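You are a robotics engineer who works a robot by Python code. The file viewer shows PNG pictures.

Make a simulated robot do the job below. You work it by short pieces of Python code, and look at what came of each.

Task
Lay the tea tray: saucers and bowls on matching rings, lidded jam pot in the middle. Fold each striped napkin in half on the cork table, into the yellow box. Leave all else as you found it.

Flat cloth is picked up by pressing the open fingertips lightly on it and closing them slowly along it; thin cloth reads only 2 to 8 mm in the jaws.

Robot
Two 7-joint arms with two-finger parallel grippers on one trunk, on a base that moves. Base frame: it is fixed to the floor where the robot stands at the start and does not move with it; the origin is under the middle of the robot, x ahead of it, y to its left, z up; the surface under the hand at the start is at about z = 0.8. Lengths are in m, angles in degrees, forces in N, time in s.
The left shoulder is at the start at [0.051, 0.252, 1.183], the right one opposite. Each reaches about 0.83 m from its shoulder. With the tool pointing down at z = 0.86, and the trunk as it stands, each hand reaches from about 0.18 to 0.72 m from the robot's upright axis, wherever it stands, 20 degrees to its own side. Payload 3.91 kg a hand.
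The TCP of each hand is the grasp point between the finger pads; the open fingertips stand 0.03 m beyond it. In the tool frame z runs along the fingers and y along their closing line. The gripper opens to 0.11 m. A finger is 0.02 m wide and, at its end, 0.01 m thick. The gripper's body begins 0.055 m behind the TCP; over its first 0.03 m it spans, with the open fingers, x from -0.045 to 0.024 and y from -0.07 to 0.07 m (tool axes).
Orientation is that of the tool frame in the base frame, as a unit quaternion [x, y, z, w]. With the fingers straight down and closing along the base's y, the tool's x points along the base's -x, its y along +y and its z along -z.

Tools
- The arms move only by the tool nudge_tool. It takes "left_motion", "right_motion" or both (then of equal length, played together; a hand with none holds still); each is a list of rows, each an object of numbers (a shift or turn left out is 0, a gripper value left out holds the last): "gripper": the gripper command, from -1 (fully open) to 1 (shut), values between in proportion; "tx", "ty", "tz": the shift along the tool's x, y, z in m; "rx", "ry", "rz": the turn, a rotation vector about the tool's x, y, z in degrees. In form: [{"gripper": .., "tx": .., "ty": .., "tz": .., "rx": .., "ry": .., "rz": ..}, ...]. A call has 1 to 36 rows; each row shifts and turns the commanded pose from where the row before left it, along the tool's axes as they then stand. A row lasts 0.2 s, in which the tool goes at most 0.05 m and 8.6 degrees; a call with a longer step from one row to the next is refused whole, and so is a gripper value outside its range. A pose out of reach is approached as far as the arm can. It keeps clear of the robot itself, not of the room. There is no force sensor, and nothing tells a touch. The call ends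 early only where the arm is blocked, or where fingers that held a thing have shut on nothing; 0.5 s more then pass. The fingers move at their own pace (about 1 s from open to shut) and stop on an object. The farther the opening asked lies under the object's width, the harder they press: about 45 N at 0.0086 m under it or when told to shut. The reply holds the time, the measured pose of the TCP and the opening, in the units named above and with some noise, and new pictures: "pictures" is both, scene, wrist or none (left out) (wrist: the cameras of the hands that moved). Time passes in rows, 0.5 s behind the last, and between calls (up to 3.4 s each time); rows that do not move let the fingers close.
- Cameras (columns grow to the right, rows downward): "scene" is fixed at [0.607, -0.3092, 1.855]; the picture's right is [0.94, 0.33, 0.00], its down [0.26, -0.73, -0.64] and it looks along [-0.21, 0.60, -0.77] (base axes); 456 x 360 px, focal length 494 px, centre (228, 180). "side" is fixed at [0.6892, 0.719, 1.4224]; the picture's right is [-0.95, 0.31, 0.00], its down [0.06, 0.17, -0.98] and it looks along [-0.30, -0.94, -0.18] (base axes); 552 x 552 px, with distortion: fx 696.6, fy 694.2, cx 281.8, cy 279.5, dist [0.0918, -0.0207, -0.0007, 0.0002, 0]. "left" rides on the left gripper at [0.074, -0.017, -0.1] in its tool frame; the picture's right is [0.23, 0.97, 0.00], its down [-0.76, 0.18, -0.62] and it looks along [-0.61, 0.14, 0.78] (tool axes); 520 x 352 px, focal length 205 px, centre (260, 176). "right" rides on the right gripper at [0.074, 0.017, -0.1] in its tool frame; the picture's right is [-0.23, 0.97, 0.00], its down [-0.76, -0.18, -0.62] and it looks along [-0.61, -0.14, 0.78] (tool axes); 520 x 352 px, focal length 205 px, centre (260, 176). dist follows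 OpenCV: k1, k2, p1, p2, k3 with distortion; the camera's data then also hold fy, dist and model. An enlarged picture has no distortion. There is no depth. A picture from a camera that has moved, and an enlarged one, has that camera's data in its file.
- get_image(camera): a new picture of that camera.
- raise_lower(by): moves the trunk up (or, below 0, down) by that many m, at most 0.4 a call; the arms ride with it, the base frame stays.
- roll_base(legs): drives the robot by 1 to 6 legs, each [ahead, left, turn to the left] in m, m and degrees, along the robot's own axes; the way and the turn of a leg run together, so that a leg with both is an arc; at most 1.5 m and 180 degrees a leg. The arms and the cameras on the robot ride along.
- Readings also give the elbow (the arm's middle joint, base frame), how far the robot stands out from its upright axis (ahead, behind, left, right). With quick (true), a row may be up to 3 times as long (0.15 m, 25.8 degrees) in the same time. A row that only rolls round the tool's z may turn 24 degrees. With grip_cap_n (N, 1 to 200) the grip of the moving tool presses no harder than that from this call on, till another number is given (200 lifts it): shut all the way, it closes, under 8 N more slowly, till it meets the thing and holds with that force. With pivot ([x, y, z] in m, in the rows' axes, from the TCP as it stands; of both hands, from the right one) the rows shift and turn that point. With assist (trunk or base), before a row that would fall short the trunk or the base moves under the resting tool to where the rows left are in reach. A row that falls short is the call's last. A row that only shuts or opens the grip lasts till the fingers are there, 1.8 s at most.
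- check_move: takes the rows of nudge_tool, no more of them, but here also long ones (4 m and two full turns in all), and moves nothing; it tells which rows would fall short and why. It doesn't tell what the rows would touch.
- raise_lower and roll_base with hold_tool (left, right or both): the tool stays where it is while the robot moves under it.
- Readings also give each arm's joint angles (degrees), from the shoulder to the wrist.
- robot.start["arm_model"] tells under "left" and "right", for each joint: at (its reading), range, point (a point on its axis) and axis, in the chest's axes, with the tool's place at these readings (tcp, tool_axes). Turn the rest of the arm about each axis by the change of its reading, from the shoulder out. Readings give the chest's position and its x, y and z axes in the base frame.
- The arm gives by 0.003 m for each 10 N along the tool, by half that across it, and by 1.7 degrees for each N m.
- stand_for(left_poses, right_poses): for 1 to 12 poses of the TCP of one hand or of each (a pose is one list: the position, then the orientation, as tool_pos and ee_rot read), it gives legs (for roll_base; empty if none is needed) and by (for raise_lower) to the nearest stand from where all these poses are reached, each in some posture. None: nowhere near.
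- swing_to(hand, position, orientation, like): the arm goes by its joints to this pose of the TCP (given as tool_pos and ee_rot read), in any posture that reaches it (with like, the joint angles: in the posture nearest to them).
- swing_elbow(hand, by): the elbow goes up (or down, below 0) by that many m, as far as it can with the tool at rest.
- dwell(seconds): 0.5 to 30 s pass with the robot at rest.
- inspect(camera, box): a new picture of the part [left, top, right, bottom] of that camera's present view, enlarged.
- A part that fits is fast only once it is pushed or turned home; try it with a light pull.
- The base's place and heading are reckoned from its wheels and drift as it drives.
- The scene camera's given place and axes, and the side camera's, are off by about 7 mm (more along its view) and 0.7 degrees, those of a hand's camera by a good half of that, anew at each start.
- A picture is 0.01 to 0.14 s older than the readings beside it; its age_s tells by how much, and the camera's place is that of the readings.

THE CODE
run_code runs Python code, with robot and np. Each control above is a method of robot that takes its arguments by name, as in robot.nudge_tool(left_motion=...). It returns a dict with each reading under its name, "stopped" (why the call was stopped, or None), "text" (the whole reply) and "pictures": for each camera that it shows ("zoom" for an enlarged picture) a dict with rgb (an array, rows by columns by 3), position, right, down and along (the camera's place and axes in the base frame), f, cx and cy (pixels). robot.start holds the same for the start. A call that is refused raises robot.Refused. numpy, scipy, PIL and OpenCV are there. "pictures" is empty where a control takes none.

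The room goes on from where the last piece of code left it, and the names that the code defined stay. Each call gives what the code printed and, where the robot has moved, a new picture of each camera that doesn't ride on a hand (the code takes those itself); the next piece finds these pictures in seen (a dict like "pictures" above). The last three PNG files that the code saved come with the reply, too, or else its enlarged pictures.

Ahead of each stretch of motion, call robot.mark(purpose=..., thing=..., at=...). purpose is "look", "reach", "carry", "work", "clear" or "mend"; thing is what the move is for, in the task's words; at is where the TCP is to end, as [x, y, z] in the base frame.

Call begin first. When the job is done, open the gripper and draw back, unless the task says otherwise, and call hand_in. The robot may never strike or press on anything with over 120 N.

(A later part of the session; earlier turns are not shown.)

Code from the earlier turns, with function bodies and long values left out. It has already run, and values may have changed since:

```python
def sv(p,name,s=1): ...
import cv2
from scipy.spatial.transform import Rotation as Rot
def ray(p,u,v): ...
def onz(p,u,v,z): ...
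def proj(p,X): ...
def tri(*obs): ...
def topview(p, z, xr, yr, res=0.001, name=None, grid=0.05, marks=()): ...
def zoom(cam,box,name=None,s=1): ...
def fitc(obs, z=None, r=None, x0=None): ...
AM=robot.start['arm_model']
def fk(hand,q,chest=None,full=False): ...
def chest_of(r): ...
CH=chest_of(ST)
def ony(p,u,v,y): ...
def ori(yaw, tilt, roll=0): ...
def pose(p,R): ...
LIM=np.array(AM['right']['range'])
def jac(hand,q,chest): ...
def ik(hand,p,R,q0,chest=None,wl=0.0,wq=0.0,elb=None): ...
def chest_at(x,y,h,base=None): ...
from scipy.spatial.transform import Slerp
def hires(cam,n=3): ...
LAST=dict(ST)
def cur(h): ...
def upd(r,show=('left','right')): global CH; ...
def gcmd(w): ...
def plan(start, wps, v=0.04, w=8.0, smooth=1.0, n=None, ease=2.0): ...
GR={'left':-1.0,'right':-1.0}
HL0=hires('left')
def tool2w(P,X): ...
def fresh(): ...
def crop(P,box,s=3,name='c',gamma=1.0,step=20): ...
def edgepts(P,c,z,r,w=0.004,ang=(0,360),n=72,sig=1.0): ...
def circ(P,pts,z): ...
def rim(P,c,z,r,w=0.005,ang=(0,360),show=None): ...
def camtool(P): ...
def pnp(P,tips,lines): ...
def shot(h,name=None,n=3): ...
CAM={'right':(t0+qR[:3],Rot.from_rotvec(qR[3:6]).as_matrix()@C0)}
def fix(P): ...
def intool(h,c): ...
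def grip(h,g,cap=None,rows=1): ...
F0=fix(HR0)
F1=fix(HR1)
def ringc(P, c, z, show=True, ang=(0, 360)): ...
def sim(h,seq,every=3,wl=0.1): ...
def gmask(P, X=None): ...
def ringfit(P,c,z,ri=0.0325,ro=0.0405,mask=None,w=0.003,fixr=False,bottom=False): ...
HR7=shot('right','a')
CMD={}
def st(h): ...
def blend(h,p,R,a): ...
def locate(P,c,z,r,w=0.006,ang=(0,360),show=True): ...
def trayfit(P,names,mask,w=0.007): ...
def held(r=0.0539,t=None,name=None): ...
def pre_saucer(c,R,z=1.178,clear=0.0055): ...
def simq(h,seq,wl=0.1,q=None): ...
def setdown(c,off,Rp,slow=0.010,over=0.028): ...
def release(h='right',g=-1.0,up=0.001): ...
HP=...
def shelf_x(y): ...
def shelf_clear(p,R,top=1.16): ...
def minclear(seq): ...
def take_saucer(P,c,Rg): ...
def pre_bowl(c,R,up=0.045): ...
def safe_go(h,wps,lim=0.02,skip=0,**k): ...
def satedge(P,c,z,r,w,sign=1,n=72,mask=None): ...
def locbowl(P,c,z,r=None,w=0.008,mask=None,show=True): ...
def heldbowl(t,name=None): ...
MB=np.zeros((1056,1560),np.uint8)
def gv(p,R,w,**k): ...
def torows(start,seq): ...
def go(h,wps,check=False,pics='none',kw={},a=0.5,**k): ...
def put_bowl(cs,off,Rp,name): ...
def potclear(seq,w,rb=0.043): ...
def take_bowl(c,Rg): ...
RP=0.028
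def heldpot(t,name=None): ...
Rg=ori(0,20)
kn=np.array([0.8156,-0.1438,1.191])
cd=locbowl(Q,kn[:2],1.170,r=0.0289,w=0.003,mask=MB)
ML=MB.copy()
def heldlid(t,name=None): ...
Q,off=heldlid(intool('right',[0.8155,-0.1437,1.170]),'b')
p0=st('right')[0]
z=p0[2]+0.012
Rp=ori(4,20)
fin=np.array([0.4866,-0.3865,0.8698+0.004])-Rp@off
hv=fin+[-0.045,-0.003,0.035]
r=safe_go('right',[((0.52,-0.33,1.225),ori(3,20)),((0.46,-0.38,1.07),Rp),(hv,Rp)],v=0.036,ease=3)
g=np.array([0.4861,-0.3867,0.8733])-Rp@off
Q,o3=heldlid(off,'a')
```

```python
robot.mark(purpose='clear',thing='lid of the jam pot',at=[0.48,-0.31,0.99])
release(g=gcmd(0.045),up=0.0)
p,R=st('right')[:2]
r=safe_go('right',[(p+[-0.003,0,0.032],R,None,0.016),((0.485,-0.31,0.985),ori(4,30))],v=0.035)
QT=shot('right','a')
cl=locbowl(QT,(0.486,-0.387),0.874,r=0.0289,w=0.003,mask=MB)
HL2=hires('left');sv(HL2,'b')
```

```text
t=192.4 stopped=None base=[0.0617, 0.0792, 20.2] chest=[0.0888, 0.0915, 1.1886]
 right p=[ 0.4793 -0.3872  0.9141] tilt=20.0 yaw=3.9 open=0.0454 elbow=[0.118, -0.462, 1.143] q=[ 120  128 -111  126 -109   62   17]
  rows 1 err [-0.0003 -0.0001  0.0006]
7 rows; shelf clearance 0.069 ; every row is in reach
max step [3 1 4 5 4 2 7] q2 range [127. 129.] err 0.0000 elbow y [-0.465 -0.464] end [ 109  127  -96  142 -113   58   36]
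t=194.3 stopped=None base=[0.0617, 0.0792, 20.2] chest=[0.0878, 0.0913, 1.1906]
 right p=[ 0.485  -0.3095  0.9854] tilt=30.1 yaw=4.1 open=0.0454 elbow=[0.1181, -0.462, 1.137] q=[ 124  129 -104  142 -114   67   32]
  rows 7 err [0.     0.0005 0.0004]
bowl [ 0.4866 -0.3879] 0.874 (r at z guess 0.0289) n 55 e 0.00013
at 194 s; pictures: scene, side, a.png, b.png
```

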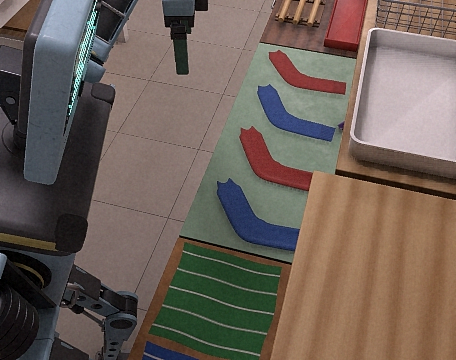

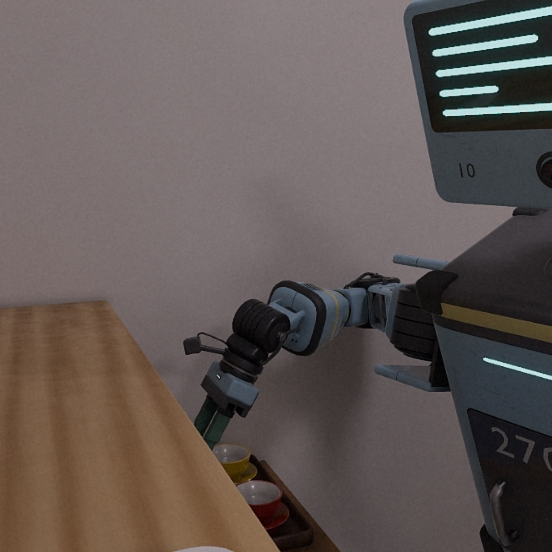

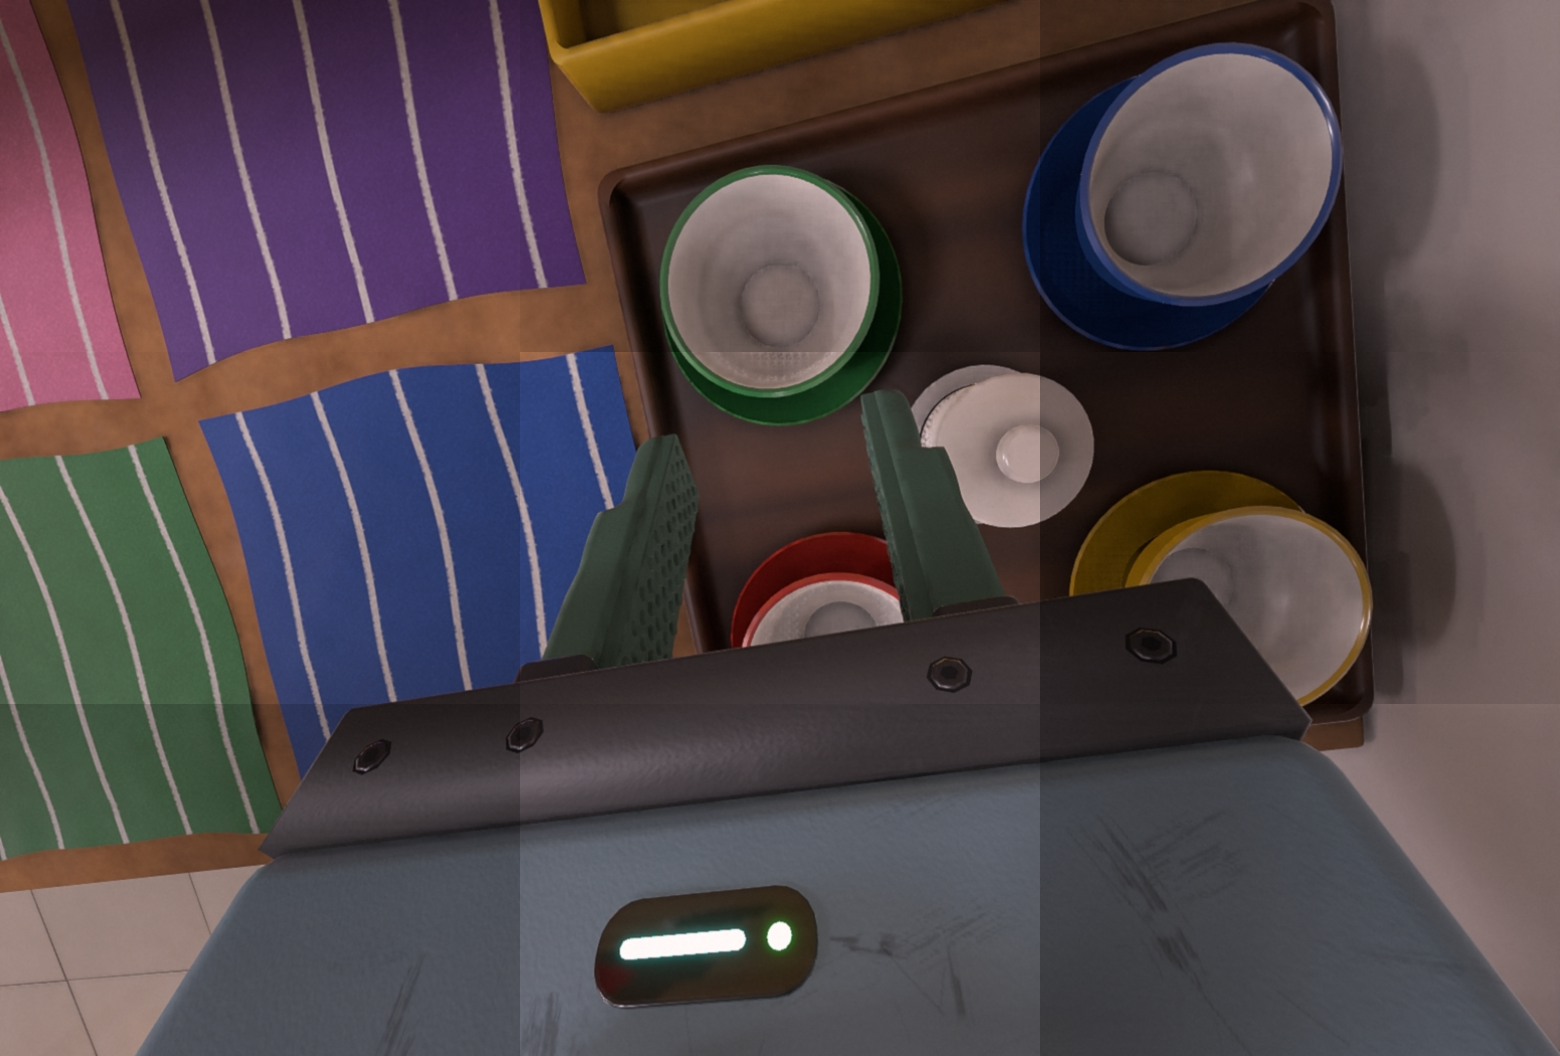

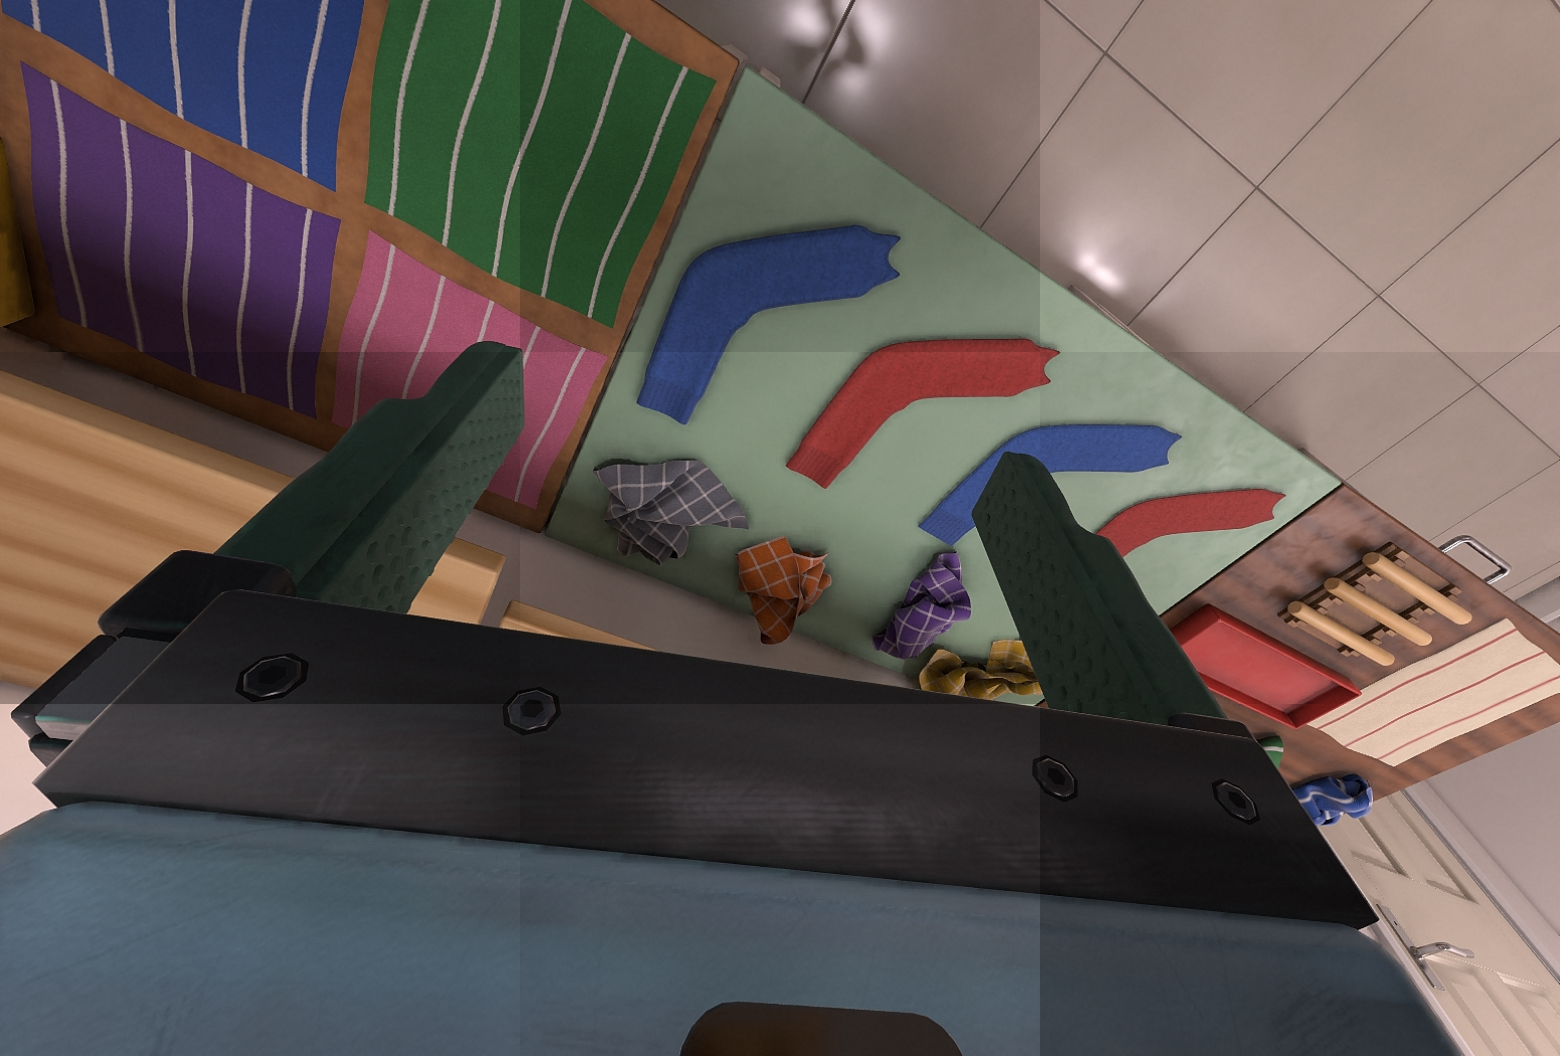

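```python
qL=pnp(HL0,[(521.5,349),(524,427.5),(1005.5,451.5),(972.5,512.5)],[(1,(405,612)),(3,(1048,710))])
t0,C0=camtool(HL0);U,_,Vt=np.linalg.svd(C0);CAM['left']=(t0+qL[:3],Rot.from_rotvec(qL[3:6]).as_matrix()@(U@Vt))
L0,L2=fix(HL0),fix(HL2)
print('purple near right',tri((QT,586,284),(HR7,0,0))[0] if False else onz(QT,586,284,0.803),tri((QT,586,284),(F0,716,469)),tri((QT,586,284),(L0,372,337)))
print('purple near left',onz(QT,175,382,0.803),tri((QT,175,382),(F0,921,416)),tri((QT,175,382),(L0,603.5,371)))
print('blue far left',onz(QT,199,421,0.803),tri((QT,199,421),(L0,597,350)))
print('box front-left bottom',onz(QT,600,112,0.802),'top',[onz(QT,553,60,z) for z in (0.84,0.845,0.85,0.855)])
print('shelf corner top/bottom',tri((L0,879,641),(L2,500,573)),tri((L0,878,623),(L2,504,555)))
topview(L0,0.803,(0.25,0.92),(-0.6,0.38),res=0.0008,name='a')
topview(QT,0.803,(0.25,0.80),(-0.6,0.2),res=0.0008,name='b')
topview(F1,0.848,(0.6,0.92),(-0.6,-0.15),res=0.0005,name='c')
```

```text
[-0.0011  0.0037  0.0061] [ 0.0615 -0.4488  0.1363] 0.009503932981591696 [ 0.1  0.3  0.2 -0.4 -0.1 -0.5 -0.8  1.  -0.3  0.9 -0.2  0.6  1.   0.2 -1.1  0.3]
purple near right [ 0.5914 -0.2052  0.803 ] (array([ 0.5918, -0.2059,  0.8072]), [0.0016, 0.0016]) (array([ 0.5975, -0.2019,  0.7996]), [0.0051, 0.0051])
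purple near left [0.5761 0.0391 0.803 ] (array([0.5772, 0.0393, 0.8039]), [0.0014, 0.0014]) (array([0.5803, 0.0465, 0.7986]), [0.0032, 0.0032])
blue far left [0.5534 0.0305 0.803 ] (array([0.5572, 0.038 , 0.7983]), [0.0031, 0.0031])
box front-left bottom [ 0.6686 -0.2257  0.802 ] top [array([ 0.6718, -0.2212,  0.84  ]), array([ 0.6687, -0.2231,  0.845 ]), array([ 0.6656, -0.225 ,  0.85  ]), array([ 0.6625, -0.2269,  0.855 ])]
shelf corner top/bottom (array([0.5701, 0.3275, 1.1474]), [0.0002, 0.0002]) (array([0.5607, 0.3244, 1.1391]), [0.0003, 0.0003])
at 194 s; pictures: a.png, b.png, c.png
```

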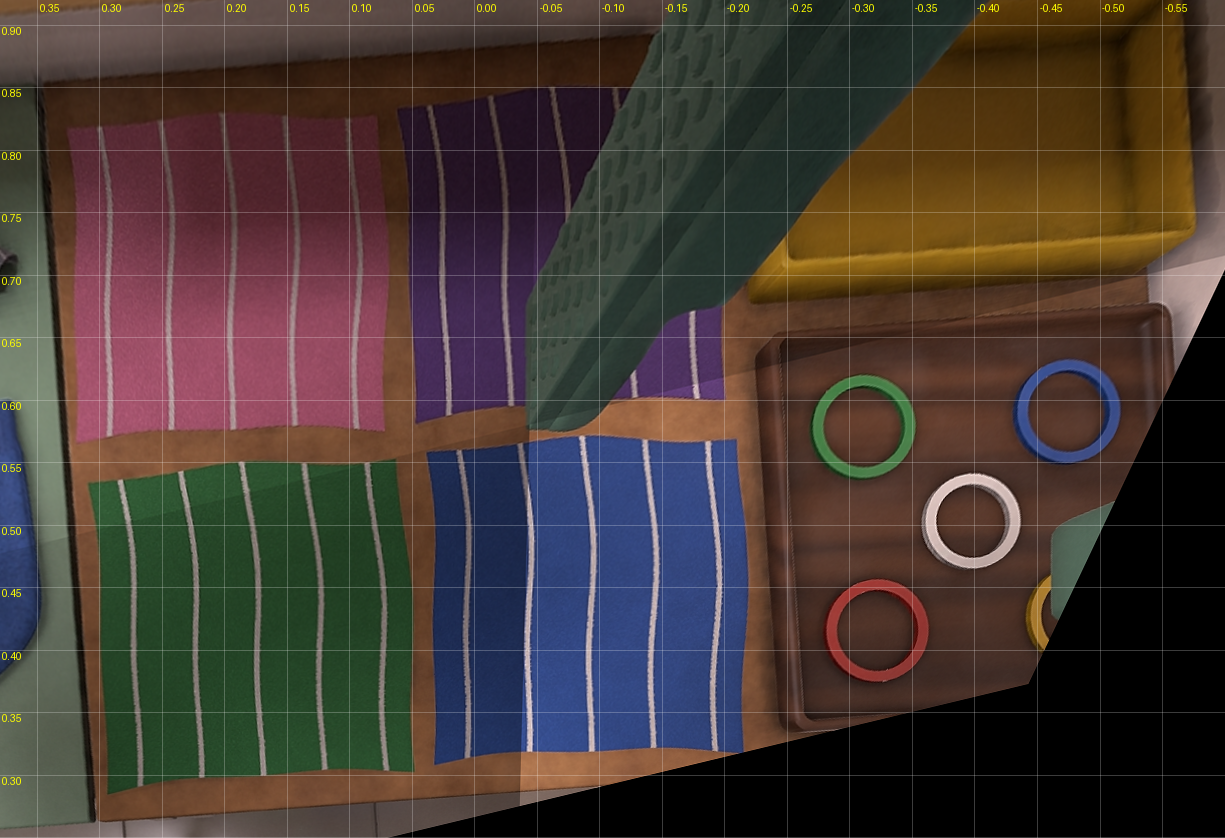

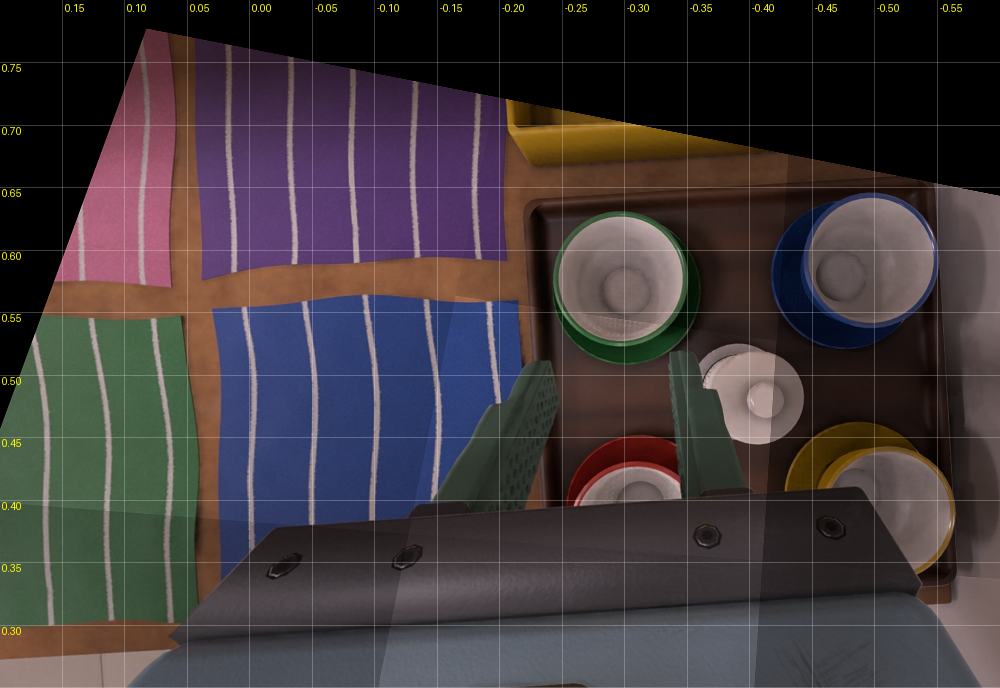

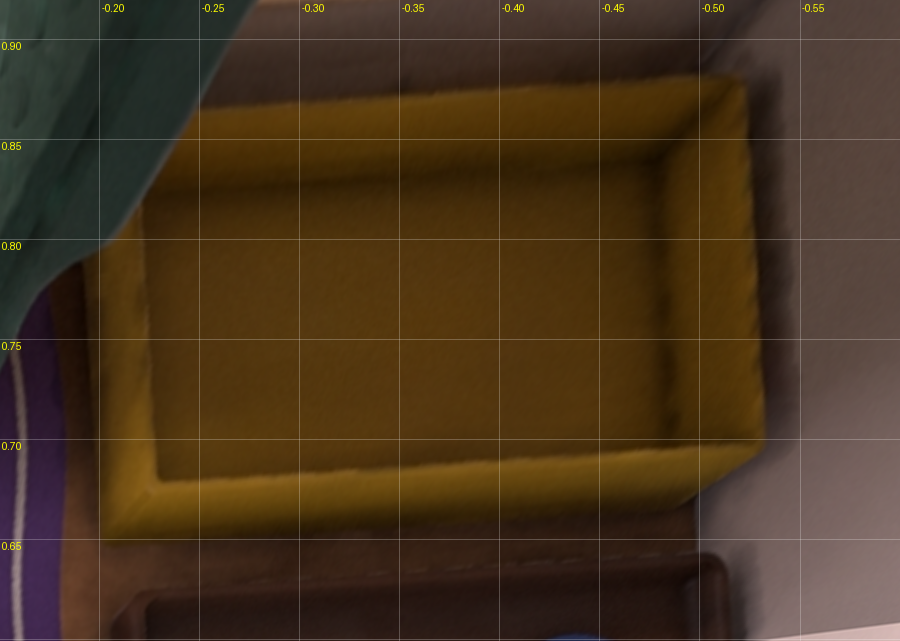

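```python
print(LAST['text'] if 'text' in LAST else LAST.keys())
r=robot.get_image(camera='scene')
from PIL import Image
Image.fromarray(r['pictures']['scene']['rgb']).resize((912,720),Image.LANCZOS).save('sc.png')
r=robot.get_image(camera='side')
Image.fromarray(r['pictures']['side']['rgb']).save('sd.png')
r=robot.get_image(camera='left')
Image.fromarray(r['pictures']['left']['rgb']).resize((1040,704),Image.LANCZOS).save('lf.png')
```

```text
time: 194.3
left_tool_pos: [0.2877, 0.3652, 1.357]
left_ee_rot: [-0.18, 0.984, -0.001, 0.003]
left_opening: 0.1099
left_joint angles: [162.7, 40.0, -85.7, 101.2, -40.9, 114.5, -105.2]
left_elbow: [0.1131, 0.5729, 1.3971]
right_tool_pos: [0.485, -0.3095, 0.9854]
right_ee_rot: [0.965, 0.035, 0.26, -0.007]
right_opening: 0.0454
right_joint angles: [124.0, 128.8, -104.0, 141.8, -114.0, 67.4, 32.5]
right_elbow: [0.1181, -0.462, 1.137]
right joints allow a turn about the tool's z of: [150.0, -280.0]
trunk travel left (down, up): [-0.442, 0.072]
robot x, y, heading: [0.0617, 0.0792, 20.2]
stands out: [0.36, 0.28, 0.51, 0.6]
chest position: [0.0878, 0.0913, 1.1906]
chest axes: [[0.8718, 0.3196, -0.3713], [-0.3442, 0.9389, 0.0], [0.3487, 0.1278, 0.9285]]
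at 194 s; pictures: sc.png, sd.png, lf.png
```

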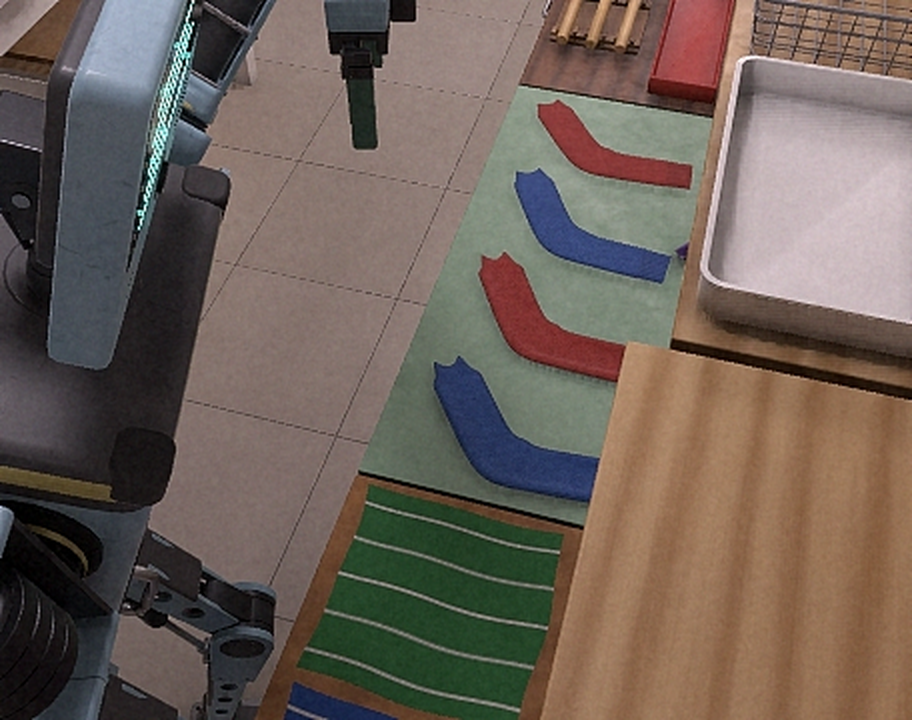

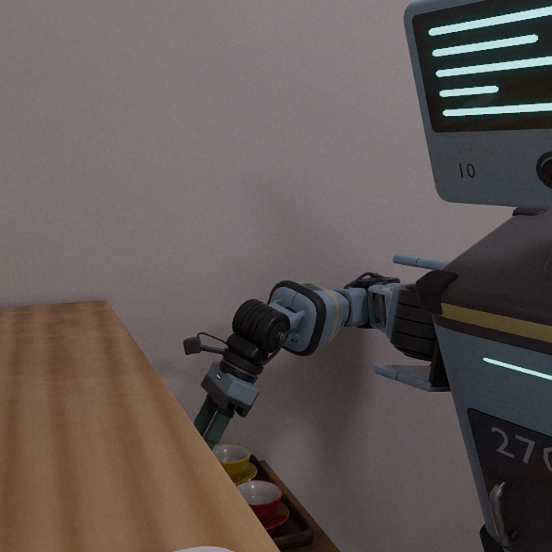

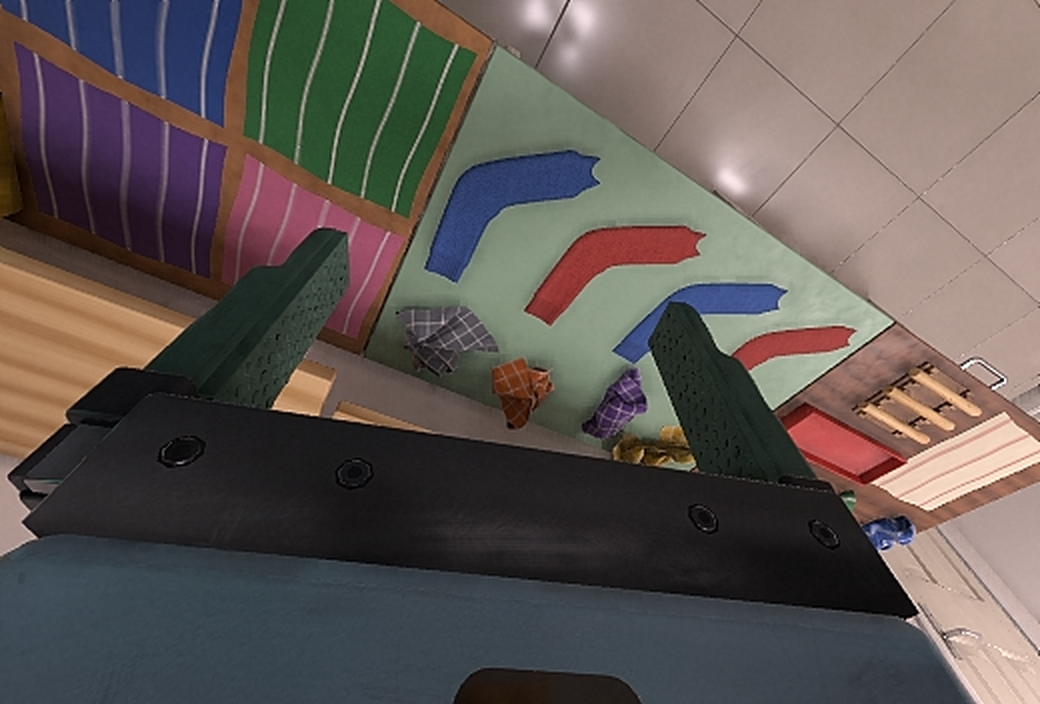

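```python
print(HP)
Q=shot('right','rt')
```

```text
[[-0.01  -0.065  0.034]
 [-0.01   0.065  0.034]
 [ 0.01  -0.065  0.034]
 [ 0.01   0.065  0.034]
 [-0.045 -0.07  -0.055]
 [-0.045  0.07  -0.055]
 [ 0.024 -0.07  -0.055]
 [ 0.024  0.07  -0.055]
 [ 0.107  0.017 -0.112]
 [ 0.09   0.017 -0.088]
 [ 0.045  0.    -0.235]
 [-0.045  0.    -0.235]]
at 194 s; pictures: rt.png
```

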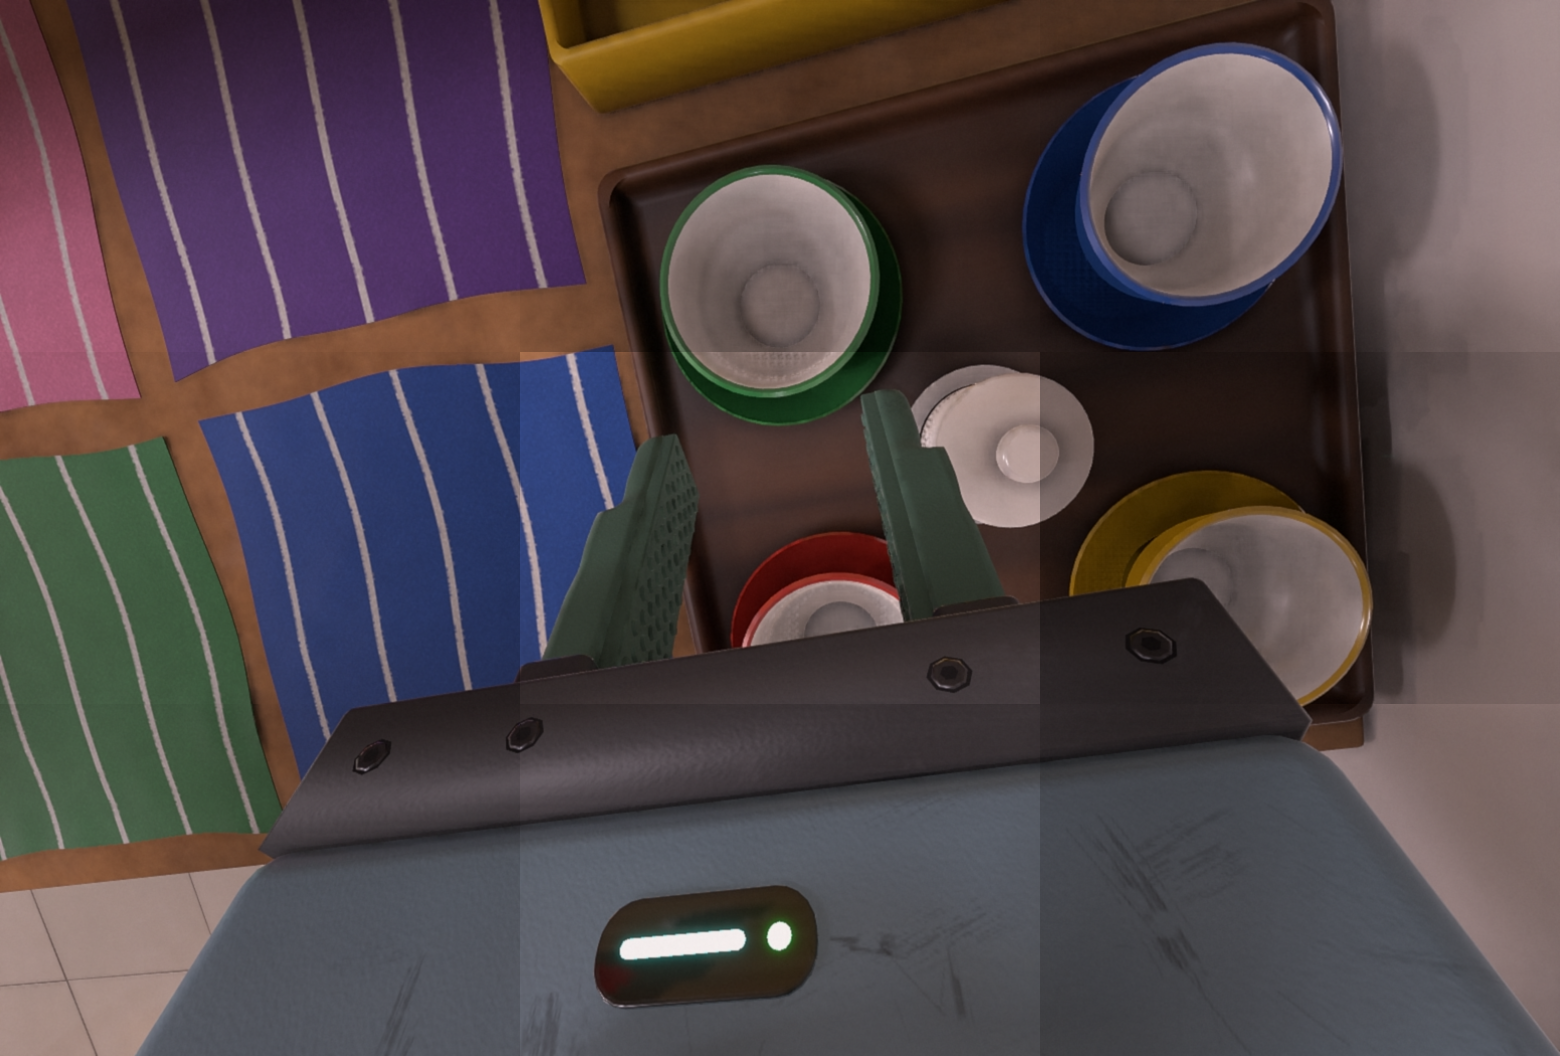

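```python
print(LIM)
z=robot.inspect(camera='right',box=[30,100,130,170])['pictures']['zoom'];Image.fromarray(z['rgb']).resize((z['rgb'].shape[1]*2,z['rgb'].shape[0]*2),Image.LANCZOS).save('z1.png')
z=robot.inspect(camera='scene',box=[140,235,300,360])['pictures']['zoom'];Image.fromarray(z['rgb']).resize((z['rgb'].shape[1]*2,z['rgb'].shape[0]*2),Image.LANCZOS).save('z2.png')
z=robot.inspect(camera='left',box=[190,145,290,220])['pictures']['zoom'];Image.fromarray(z['rgb']).resize((z['rgb'].shape[1]*2,z['rgb'].shape[0]*2),Image.LANCZOS).save('z3.png')
```

```text
[[ -66.  170.]
 [ -23.  147.]
 [-147.  147.]
 [   2.  144.]
 [-164.  164.]
 [-115.  115.]
 [-172.  172.]]
at 194 s; pictures: z1.png, z2.png, z3.png
```

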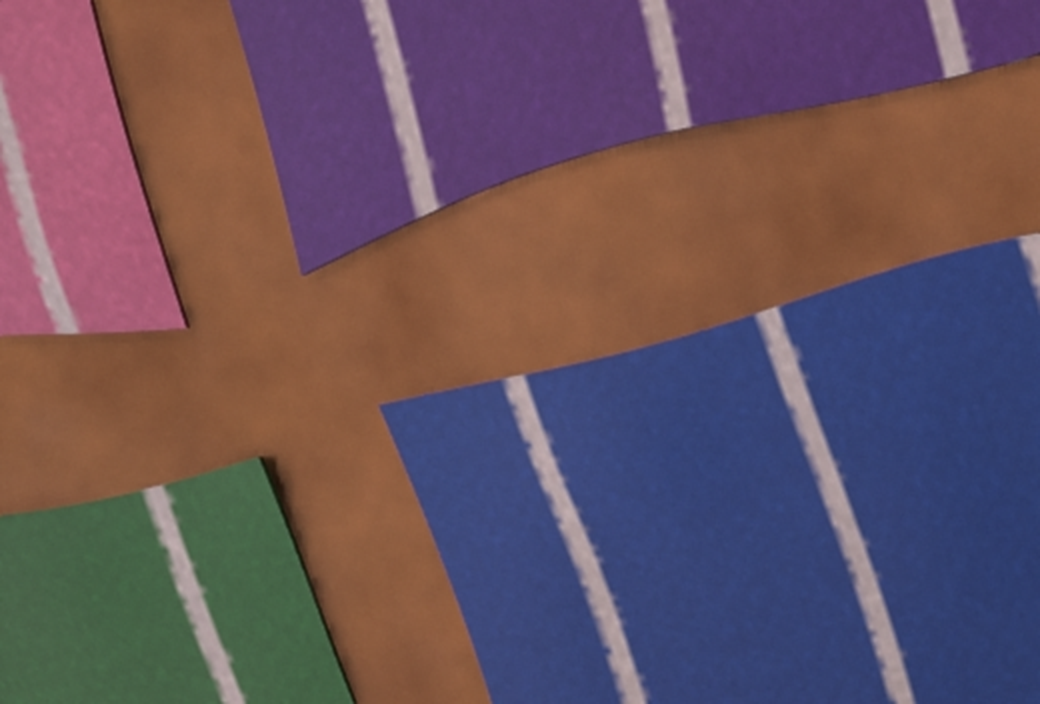

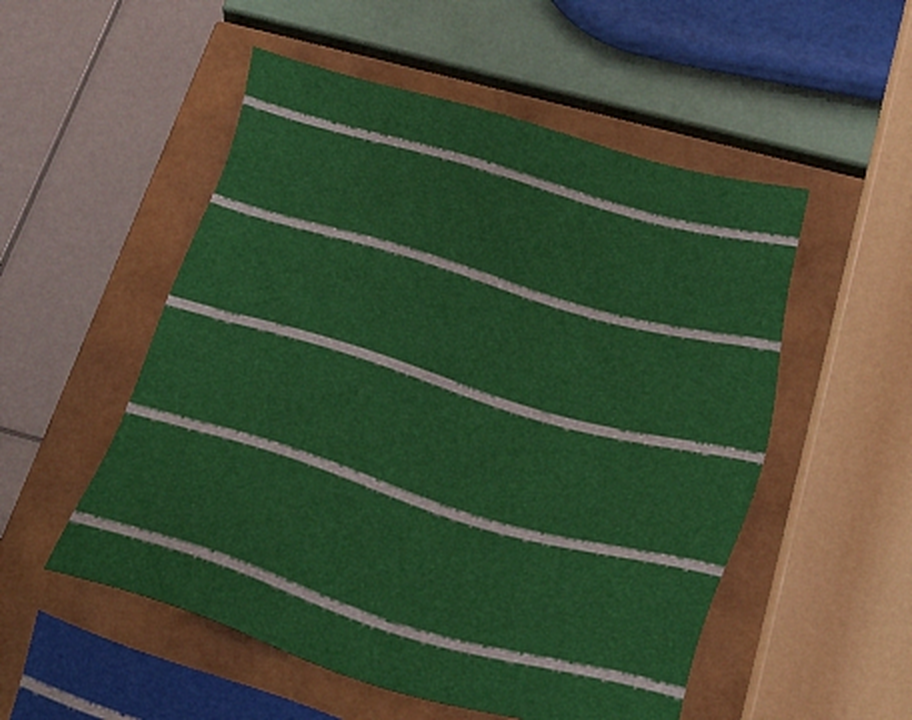

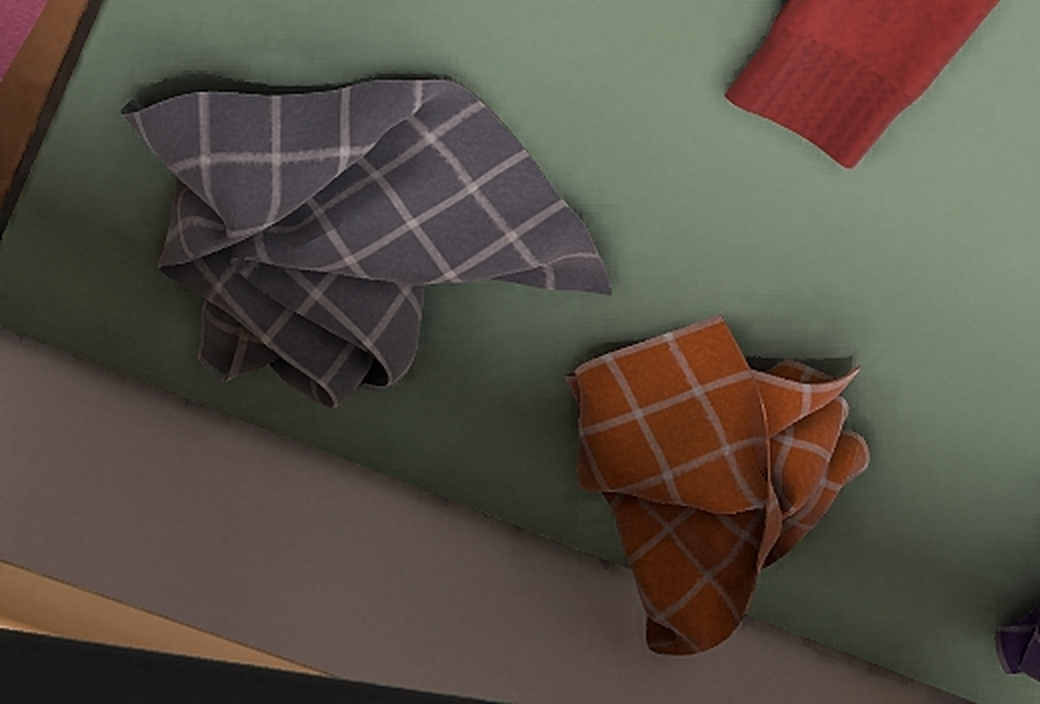

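```python
from scipy.spatial import cKDTree
HS=('left','right');TIP=0.034;ZT=0.802
def O(psi,lam=0,tau=0):
    # tool x (camera side) toward heading psi; lean lam toward the camera side; tau toward tool +y
    return ori(psi,lam)@Rot.from_euler('x',-tau,degrees=True).as_matrix()
def tcp(T,R): return np.array(T,float)-TIP*R[:,2]
def tip(p,R): return np.array(p)+TIP*R[:,2]
def boxpts(x,y,z,s=0.015):
    g=[np.linspace(a,b,max(2,int(np.ceil((b-a)/s))+1)) for a,b in(x,y,z)]
    X=np.stack(np.meshgrid(*g,indexing='ij'),-1).reshape(-1,3)
    m=np.zeros(len(X),bool)
    for i,(a,b) in enumerate((x,y,z)): m|=np.isclose(X[:,i],a)|np.isclose(X[:,i],b)
    return X[m]
def _body(h):
    c=0.017 if h=='right' else -0.017
    a=np.radians(np.arange(0,360,20))
    W=np.array([[0.048*np.cos(t),0.048*np.sin(t),z] for t in a for z in np.arange(-0.13,-0.241,-0.02)])
    return np.concatenate([boxpts((-0.045,0.024),(-0.07,0.07),(-0.085,-0.055)),boxpts((-0.045,0.04),(-0.06,0.06),(-0.125,-0.085)),boxpts((0.055,0.1),(c-0.022,c+0.022),(-0.125,-0.088)),W])
BODY={h:_body(h) for h in HS}
def fingers(w):
    return np.array([[x,s*(w/2+t),z] for x in(-0.0097,0.0097) for s in(-1,1) for z,tt in((0.034,0.008),(0.015,0.011),(0,0.014),(-0.02,0.018),(-0.055,0.02)) for t in(0,tt)])
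def wid(g): return 0.11*(1-g)/2
def handpts(h,p,R,g): return p+np.concatenate([BODY[h],fingers(wid(g))])@R.T
def wall_r(x): return np.interp(x,[-0.5,0.2,0.4,0.77,0.9],[-0.63,-0.585,-0.568,-0.537,-0.529])
def wall_b(y): return 0.878-0.058*y
def clr(X,rad=0.0):
    dx=shelf_x(X[:,1])-X[:,0];dz=np.maximum(X[:,2]-1.16,1.125-X[:,2])
    sh=np.where((dx>0)&(dz>0),np.hypot(dx,dz),np.maximum(dx,dz)).min()
    return np.array([sh,(X[:,1]-wall_r(X[:,0])).min(),(wall_b(X[:,1])-X[:,0]).min()])-rad
def plan2(starts,wps,v=0.04,w=8.0,ease=2.0,n=None):
    # starts {h:(p,R,g)}; wps list of (left wp, right wp[, v]); wp=(fingertip point,R,g or None); paths are of the fingertip point
    D={h:([tip(*starts[h][:2])],[starts[h][1]],[starts[h][2]]) for h in HS};T=[0.]
    for wp in wps:
        dt=0.05;vv=wp[2] if len(wp)>2 else v
        for h,x in zip(HS,wp[:2]):
            P,Rs,G=D[h]
            if x is None: x=(P[-1],Rs[-1],None)
            p=np.array(x[0],float);R=x[1] if x[1] is not None else Rs[-1];g=x[2] if len(x)>2 and x[2] is not None else G[-1]
            dt=max(dt,np.linalg.norm(p-P[-1])/vv,np.degrees(Rot.from_matrix(Rs[-1].T@R).magnitude())/w)
            P.append(p);Rs.append(R);G.append(g)
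        T.append(T[-1]+dt)
    T=np.array(T);k=20;pad=ease/2;N=int(np.ceil(T[-1]+2*pad)) if n is None else n
    ts=np.linspace(-pad,T[-1]+pad,N*k+1);out={}
    for h in HS:
        P,Rs,G=D[h];P=np.array(P)
        Q=Slerp(T,Rot.from_matrix(Rs))(np.clip(ts,0,T[-1])).as_quat()
        for i in range(1,len(Q)):
            if Q[i]@Q[i-1]<0:Q[i]*=-1
        X=np.concatenate([np.stack([np.interp(ts,T,P[:,i]) for i in range(3)],1),Q],1);Gs=np.interp(ts,T,G)
        m=int(pad/(ts[1]-ts[0]))
        if m>0:
            ker=np.hanning(2*m+1);ker/=ker.sum();Xp=np.concatenate([np.repeat(X[:1],m,0),X,np.repeat(X[-1:],m,0)])
            X=np.stack([np.convolve(Xp[:,i],ker,'valid') for i in range(7)],1)
        s=[]
        for x,g in zip(X[k::k],Gs[k::k]):
            R=Rot.from_quat(x[3:7]).as_matrix();s.append((tcp(x[:3],R),R,float(g)))
        s[-1]=(tcp(P[-1],Rs[-1]),Rs[-1],G[-1]);out[h]=s
    return out
def sim2(seqs,q0=None,chest=None,wl=0.15,verbose=True,label=''):
    chest=chest or CH;res={};arm={}
    for h in HS:
        q=np.array(LAST[h+'_joint angles'] if q0 is None else q0[h],float);Qs=[q];E=[];C=[];CA=[];Dd=[];arm[h]=[]
        for p,R,g in seqs[h]:
            q,e,er,el,wr=ik(h,p,R,q,chest=chest,wl=wl,wq=0.3);Qs.append(q);E.append(e)
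            pts=fk(h,q,chest,True)[2];t=np.linspace(0,1,8)[:,None]
            fa=pts[3]+t*(pts[5]-pts[3]);ua=pts[1]+t*(pts[3]-pts[1])
            C.append(clr(handpts(h,p,R,g)));CA.append(np.minimum(clr(fa,0.05),clr(pts[3][None],0.06)));Dd.append(np.linalg.norm(pts[5]-pts[1]));arm[h].append(fa)
        Qs=np.array(Qs);res[h]=q
        if verbose: print('%s %-5s n=%d err %.4f step %s min %s max %s d %.2f-%.2f hand(sh,wr,wb)%s arm%s'%(label,h,len(E),max(E),np.abs(np.diff(Qs,axis=0)).max(0).round().astype(int),Qs.min(0).round().astype(int),Qs.max(0).round().astype(int),min(Dd),max(Dd),np.min(C,0).round(3),np.min(CA,0).round(3)))
    hh=min(cKDTree(handpts('left',*a)).query(handpts('right',*b))[0].min() for a,b in zip(seqs['left'],seqs['right']))
    aa=min(min(cKDTree(a).query(handpts('right',*b))[0].min() for a,b in zip(arm['left'],seqs['right'])),min(cKDTree(a).query(handpts('left',*b))[0].min() for a,b in zip(arm['right'],seqs['left'])))-0.05
    if verbose: print('   hand-hand %.3f hand-arm %.3f'%(hh,aa))
    return res
def ends(s): return {h:s[h][-1] for h in HS}
def ride(state,b0,b1):
    Rz=Rot.from_euler('z',b1[2]-b0[2],degrees=True).as_matrix()
    return {h:(Rz@(state[h][0]-[b0[0],b0[1],0])+[b1[0],b1[1],0],Rz@state[h][1],state[h][2]) for h in HS}
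def hd(a): return np.array([np.cos(np.radians(a)),np.sin(np.radians(a)),0.])
NAP={'blue':[(0.305,0.025),(0.315,-0.22),(0.553,0.030),(0.560,-0.215)],'green':[(0.282,0.287),(0.302,0.043),(0.532,0.302),(0.547,0.054)],'purple':[(0.576,0.039),(0.591,-0.205),(0.83,0.053),(0.85,-0.19)],'pink':[(0.565,0.31),(0.572,0.064),(0.815,0.318),(0.824,0.07)]}
print(GR,[np.round(np.linalg.norm(np.array(AM['right']['point'][a])-AM['right']['point'][b]),3) for a,b in((1,3),(3,5))])
print(chest_at(0.0617,0.0792,20.2)[0],CH[0])
def pipeline(nap,S,B,state,q,A=3.6,ang=40,lam=20,b_prev=None):
    c=[np.array(list(x)+[ZT]) for x in NAP[nap]];ch=chest_at(*S);u=hd(A);vv=hd(A+90);up=np.array([0,0,1.])
    RL=O(90+A+ang,-lam);RR=O(90+A-ang,lam);dL=hd(A+45);dR=hd(A-45);g0=gcmd(0.036)
    PL=c[2]-dL*0.033;PR=c[3]-dR*0.033
    s=plan2(state,[((PL+up*0.05-u*0.03,RL,g0),(PR+up*0.05-u*0.03,RR,g0)),((PL,RL),(PR,RR))]);q=sim2(s,q,ch,label='reach');state=ends(s)
    PL=c[2]-dL*0.048;PR=c[3]-dR*0.048;EL=c[0]+hd(A-45)*0.048+up*0.012;ER=c[1]+hd(A+45)*0.048+up*0.012
    wps=[]
    for t in np.linspace(0,1,7)[1:]:
        f=(1-np.cos(np.pi*t))/2;z=0.055*np.sin(np.pi*t)
        wps.append(((PL+(EL-PL)*f+up*z,O(90+A+ang*(1-t),-lam+(lam-10)*t,30*t),1),(PR+(ER-PR)*f+up*z,O(90+A-ang*(1-t),lam-(lam-10)*t,30*t),1)))
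    s=plan2(state,wps);q=sim2(s,q,ch,label='fold ');state=ends(s)
    ML=(c[0]+c[2])/2-vv*0.025-u*0.02;MR=(c[1]+c[3])/2+vv*0.025-u*0.02
    s=plan2(state,[((ML+up*0.04-u*0.04,O(90+A,-10,15),g0),(MR+up*0.04-u*0.04,O(90+A,10,15),g0)),((ML,O(90+A,-10,0)),(MR,O(90+A,10,0)))]);q=sim2(s,q,ch,label='regr ');state=ends(s)
    s=plan2(state,[((ML+up*0.06-u*0.02,O(90+A,-5,35),1),(MR+up*0.06-u*0.02,O(90+A,0,35),1)),((ML+up*0.17,O(90+A,-5,65)),(MR+up*0.17,O(90+A,0,65)))]);q=sim2(s,q,ch,label='lift ');state=ends(s)
    state=ride(state,S,B);print('   after ride',[tip(*state[h][:2]).round(3) for h in HS]);ch=chest_at(*B)
    bc=np.array([0.77,-0.365,ZT]);wps=[]
    for dx,z,tau in((0.06,0.17,65),(0.06,0.125,60),(0.03,0.07,45),(-0.03,0.02,28)):
        wps.append(((bc+u*dx+vv*0.097+up*z,O(90+A,-15,tau)),(bc+u*dx-vv*0.097+up*z,O(90+A,-8,tau))))
    s=plan2(state,wps);q=sim2(s,q,ch,label='place');state=ends(s)
    return state,q
b0=LAST['robot x, y, heading'];S=(0.0,0.13,0.0);B=(0.15,0.02,-20)
state=ride({h:st(h) for h in HS},b0,S)
state,q=pipeline('green',S,B,state,{h:LAST[h+'_joint angles'] for h in HS})
```

```text
{'left': -1.0, 'right': 0.1818} [np.float64(0.334), np.float64(0.309)]
[0.0915 0.0901 1.1908] [0.0878 0.0913 1.1906]
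reach left  n=17 err 0.0000 step [4 2 2 6 6 5 5] min [ 100   40 -104  101 -113   52 -157] max [ 163   50  -82  127  -41  115 -105] d 0.34-0.45 hand(sh,wr,wb)[0.075 0.783 0.291] arm[0.093 0.842 0.351]
reach right n=17 err 0.0110 step [3 8 1 7 3 3 7] min [  95   28 -104   94 -126   58   18] max [ 124  129  -96  144 -112   67   52] d 0.26-0.48 hand(sh,wr,wb)[0.088 0.139 0.288] arm[0.094 0.078 0.35 ]
   hand-hand 0.110 hand-arm 0.180
fold  left  n=9 err 0.0021 step [ 3  3  6  8 11  6  4] min [  99   34 -126  103 -163   52 -157] max [ 107   43 -104  144 -113   86 -140] d 0.26-0.44 hand(sh,wr,wb)[0.089 0.771 0.293] arm[0.101 0.811 0.354]
fold  right n=9 err 0.0000 step [ 3  2  6  8 10  5  3] min [  95   24 -117   94 -157   58   18] max [ 101   29  -96  136 -113   85   34] d 0.30-0.48 hand(sh,wr,wb)[0.089 0.521 0.291] arm[0.1   0.253 0.353]
   hand-hand 0.069 hand-arm 0.090
regr  left  n=6 err 0.0018 step [20 18 27  9 18 29 13] min [  99   23 -147  119 -163   29 -172] max [ 132   42 -120  144 -102   86 -140] d 0.26-0.38 hand(sh,wr,wb)[0.141 0.796 0.404] arm[0.136 0.817 0.429]
regr  right n=6 err 0.0000 step [ 4  3  4  9 14  7 12] min [  95   24 -117  109 -157   66  -10] max [ 102   31 -103  136 -106   85   33] d 0.30-0.42 hand(sh,wr,wb)[0.138 0.547 0.4  ] arm[0.149 0.245 0.421]
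   hand-hand 0.072 hand-arm 0.097
lift  left  n=11 err 0.0288 step [ 3  8  5  6 14 11 11] min [ 119   -3 -147  119 -152   29 -172] max [ 132   31 -132  144 -102  111 -102] d 0.26-0.37 hand(sh,wr,wb)[0.144 0.792 0.406] arm[0.127 0.764 0.416]
lift  right n=11 err 0.0000 step [4 3 3 6 9 7 8] min [  98    8 -125  109 -159   66  -10] max [ 120   29 -103  143 -106  113   46] d 0.26-0.42 hand(sh,wr,wb)[0.141 0.548 0.402] arm[0.148 0.253 0.425]
   hand-hand 0.055 hand-arm 0.033
   after ride [array([0.562, 0.017, 0.972]), array([ 0.509, -0.172,  0.972])]
place left  n=18 err 0.0257 step [ 5  4  3 14  5  6  6] min [ 102  -15 -142   46 -147   57 -166] max [ 138    2 -110  144 -118  110 -100] d 0.26-0.61 hand(sh,wr,wb)[0.007 0.223 0.068] arm[-0.045  0.251  0.21 ]
place right n=18 err 0.0058 step [38 18 47 12 14 13 42] min [  74    7 -147   55 -164   25  -83] max [ 142   45  -60  143 -115  112   54] d 0.26-0.60 hand(sh,wr,wb)[0.004 0.029 0.067] arm[0.009 0.002 0.209]
   hand-hand 0.049 hand-arm 0.038
at 194 s; pictures: none, as the robot has not moved
```

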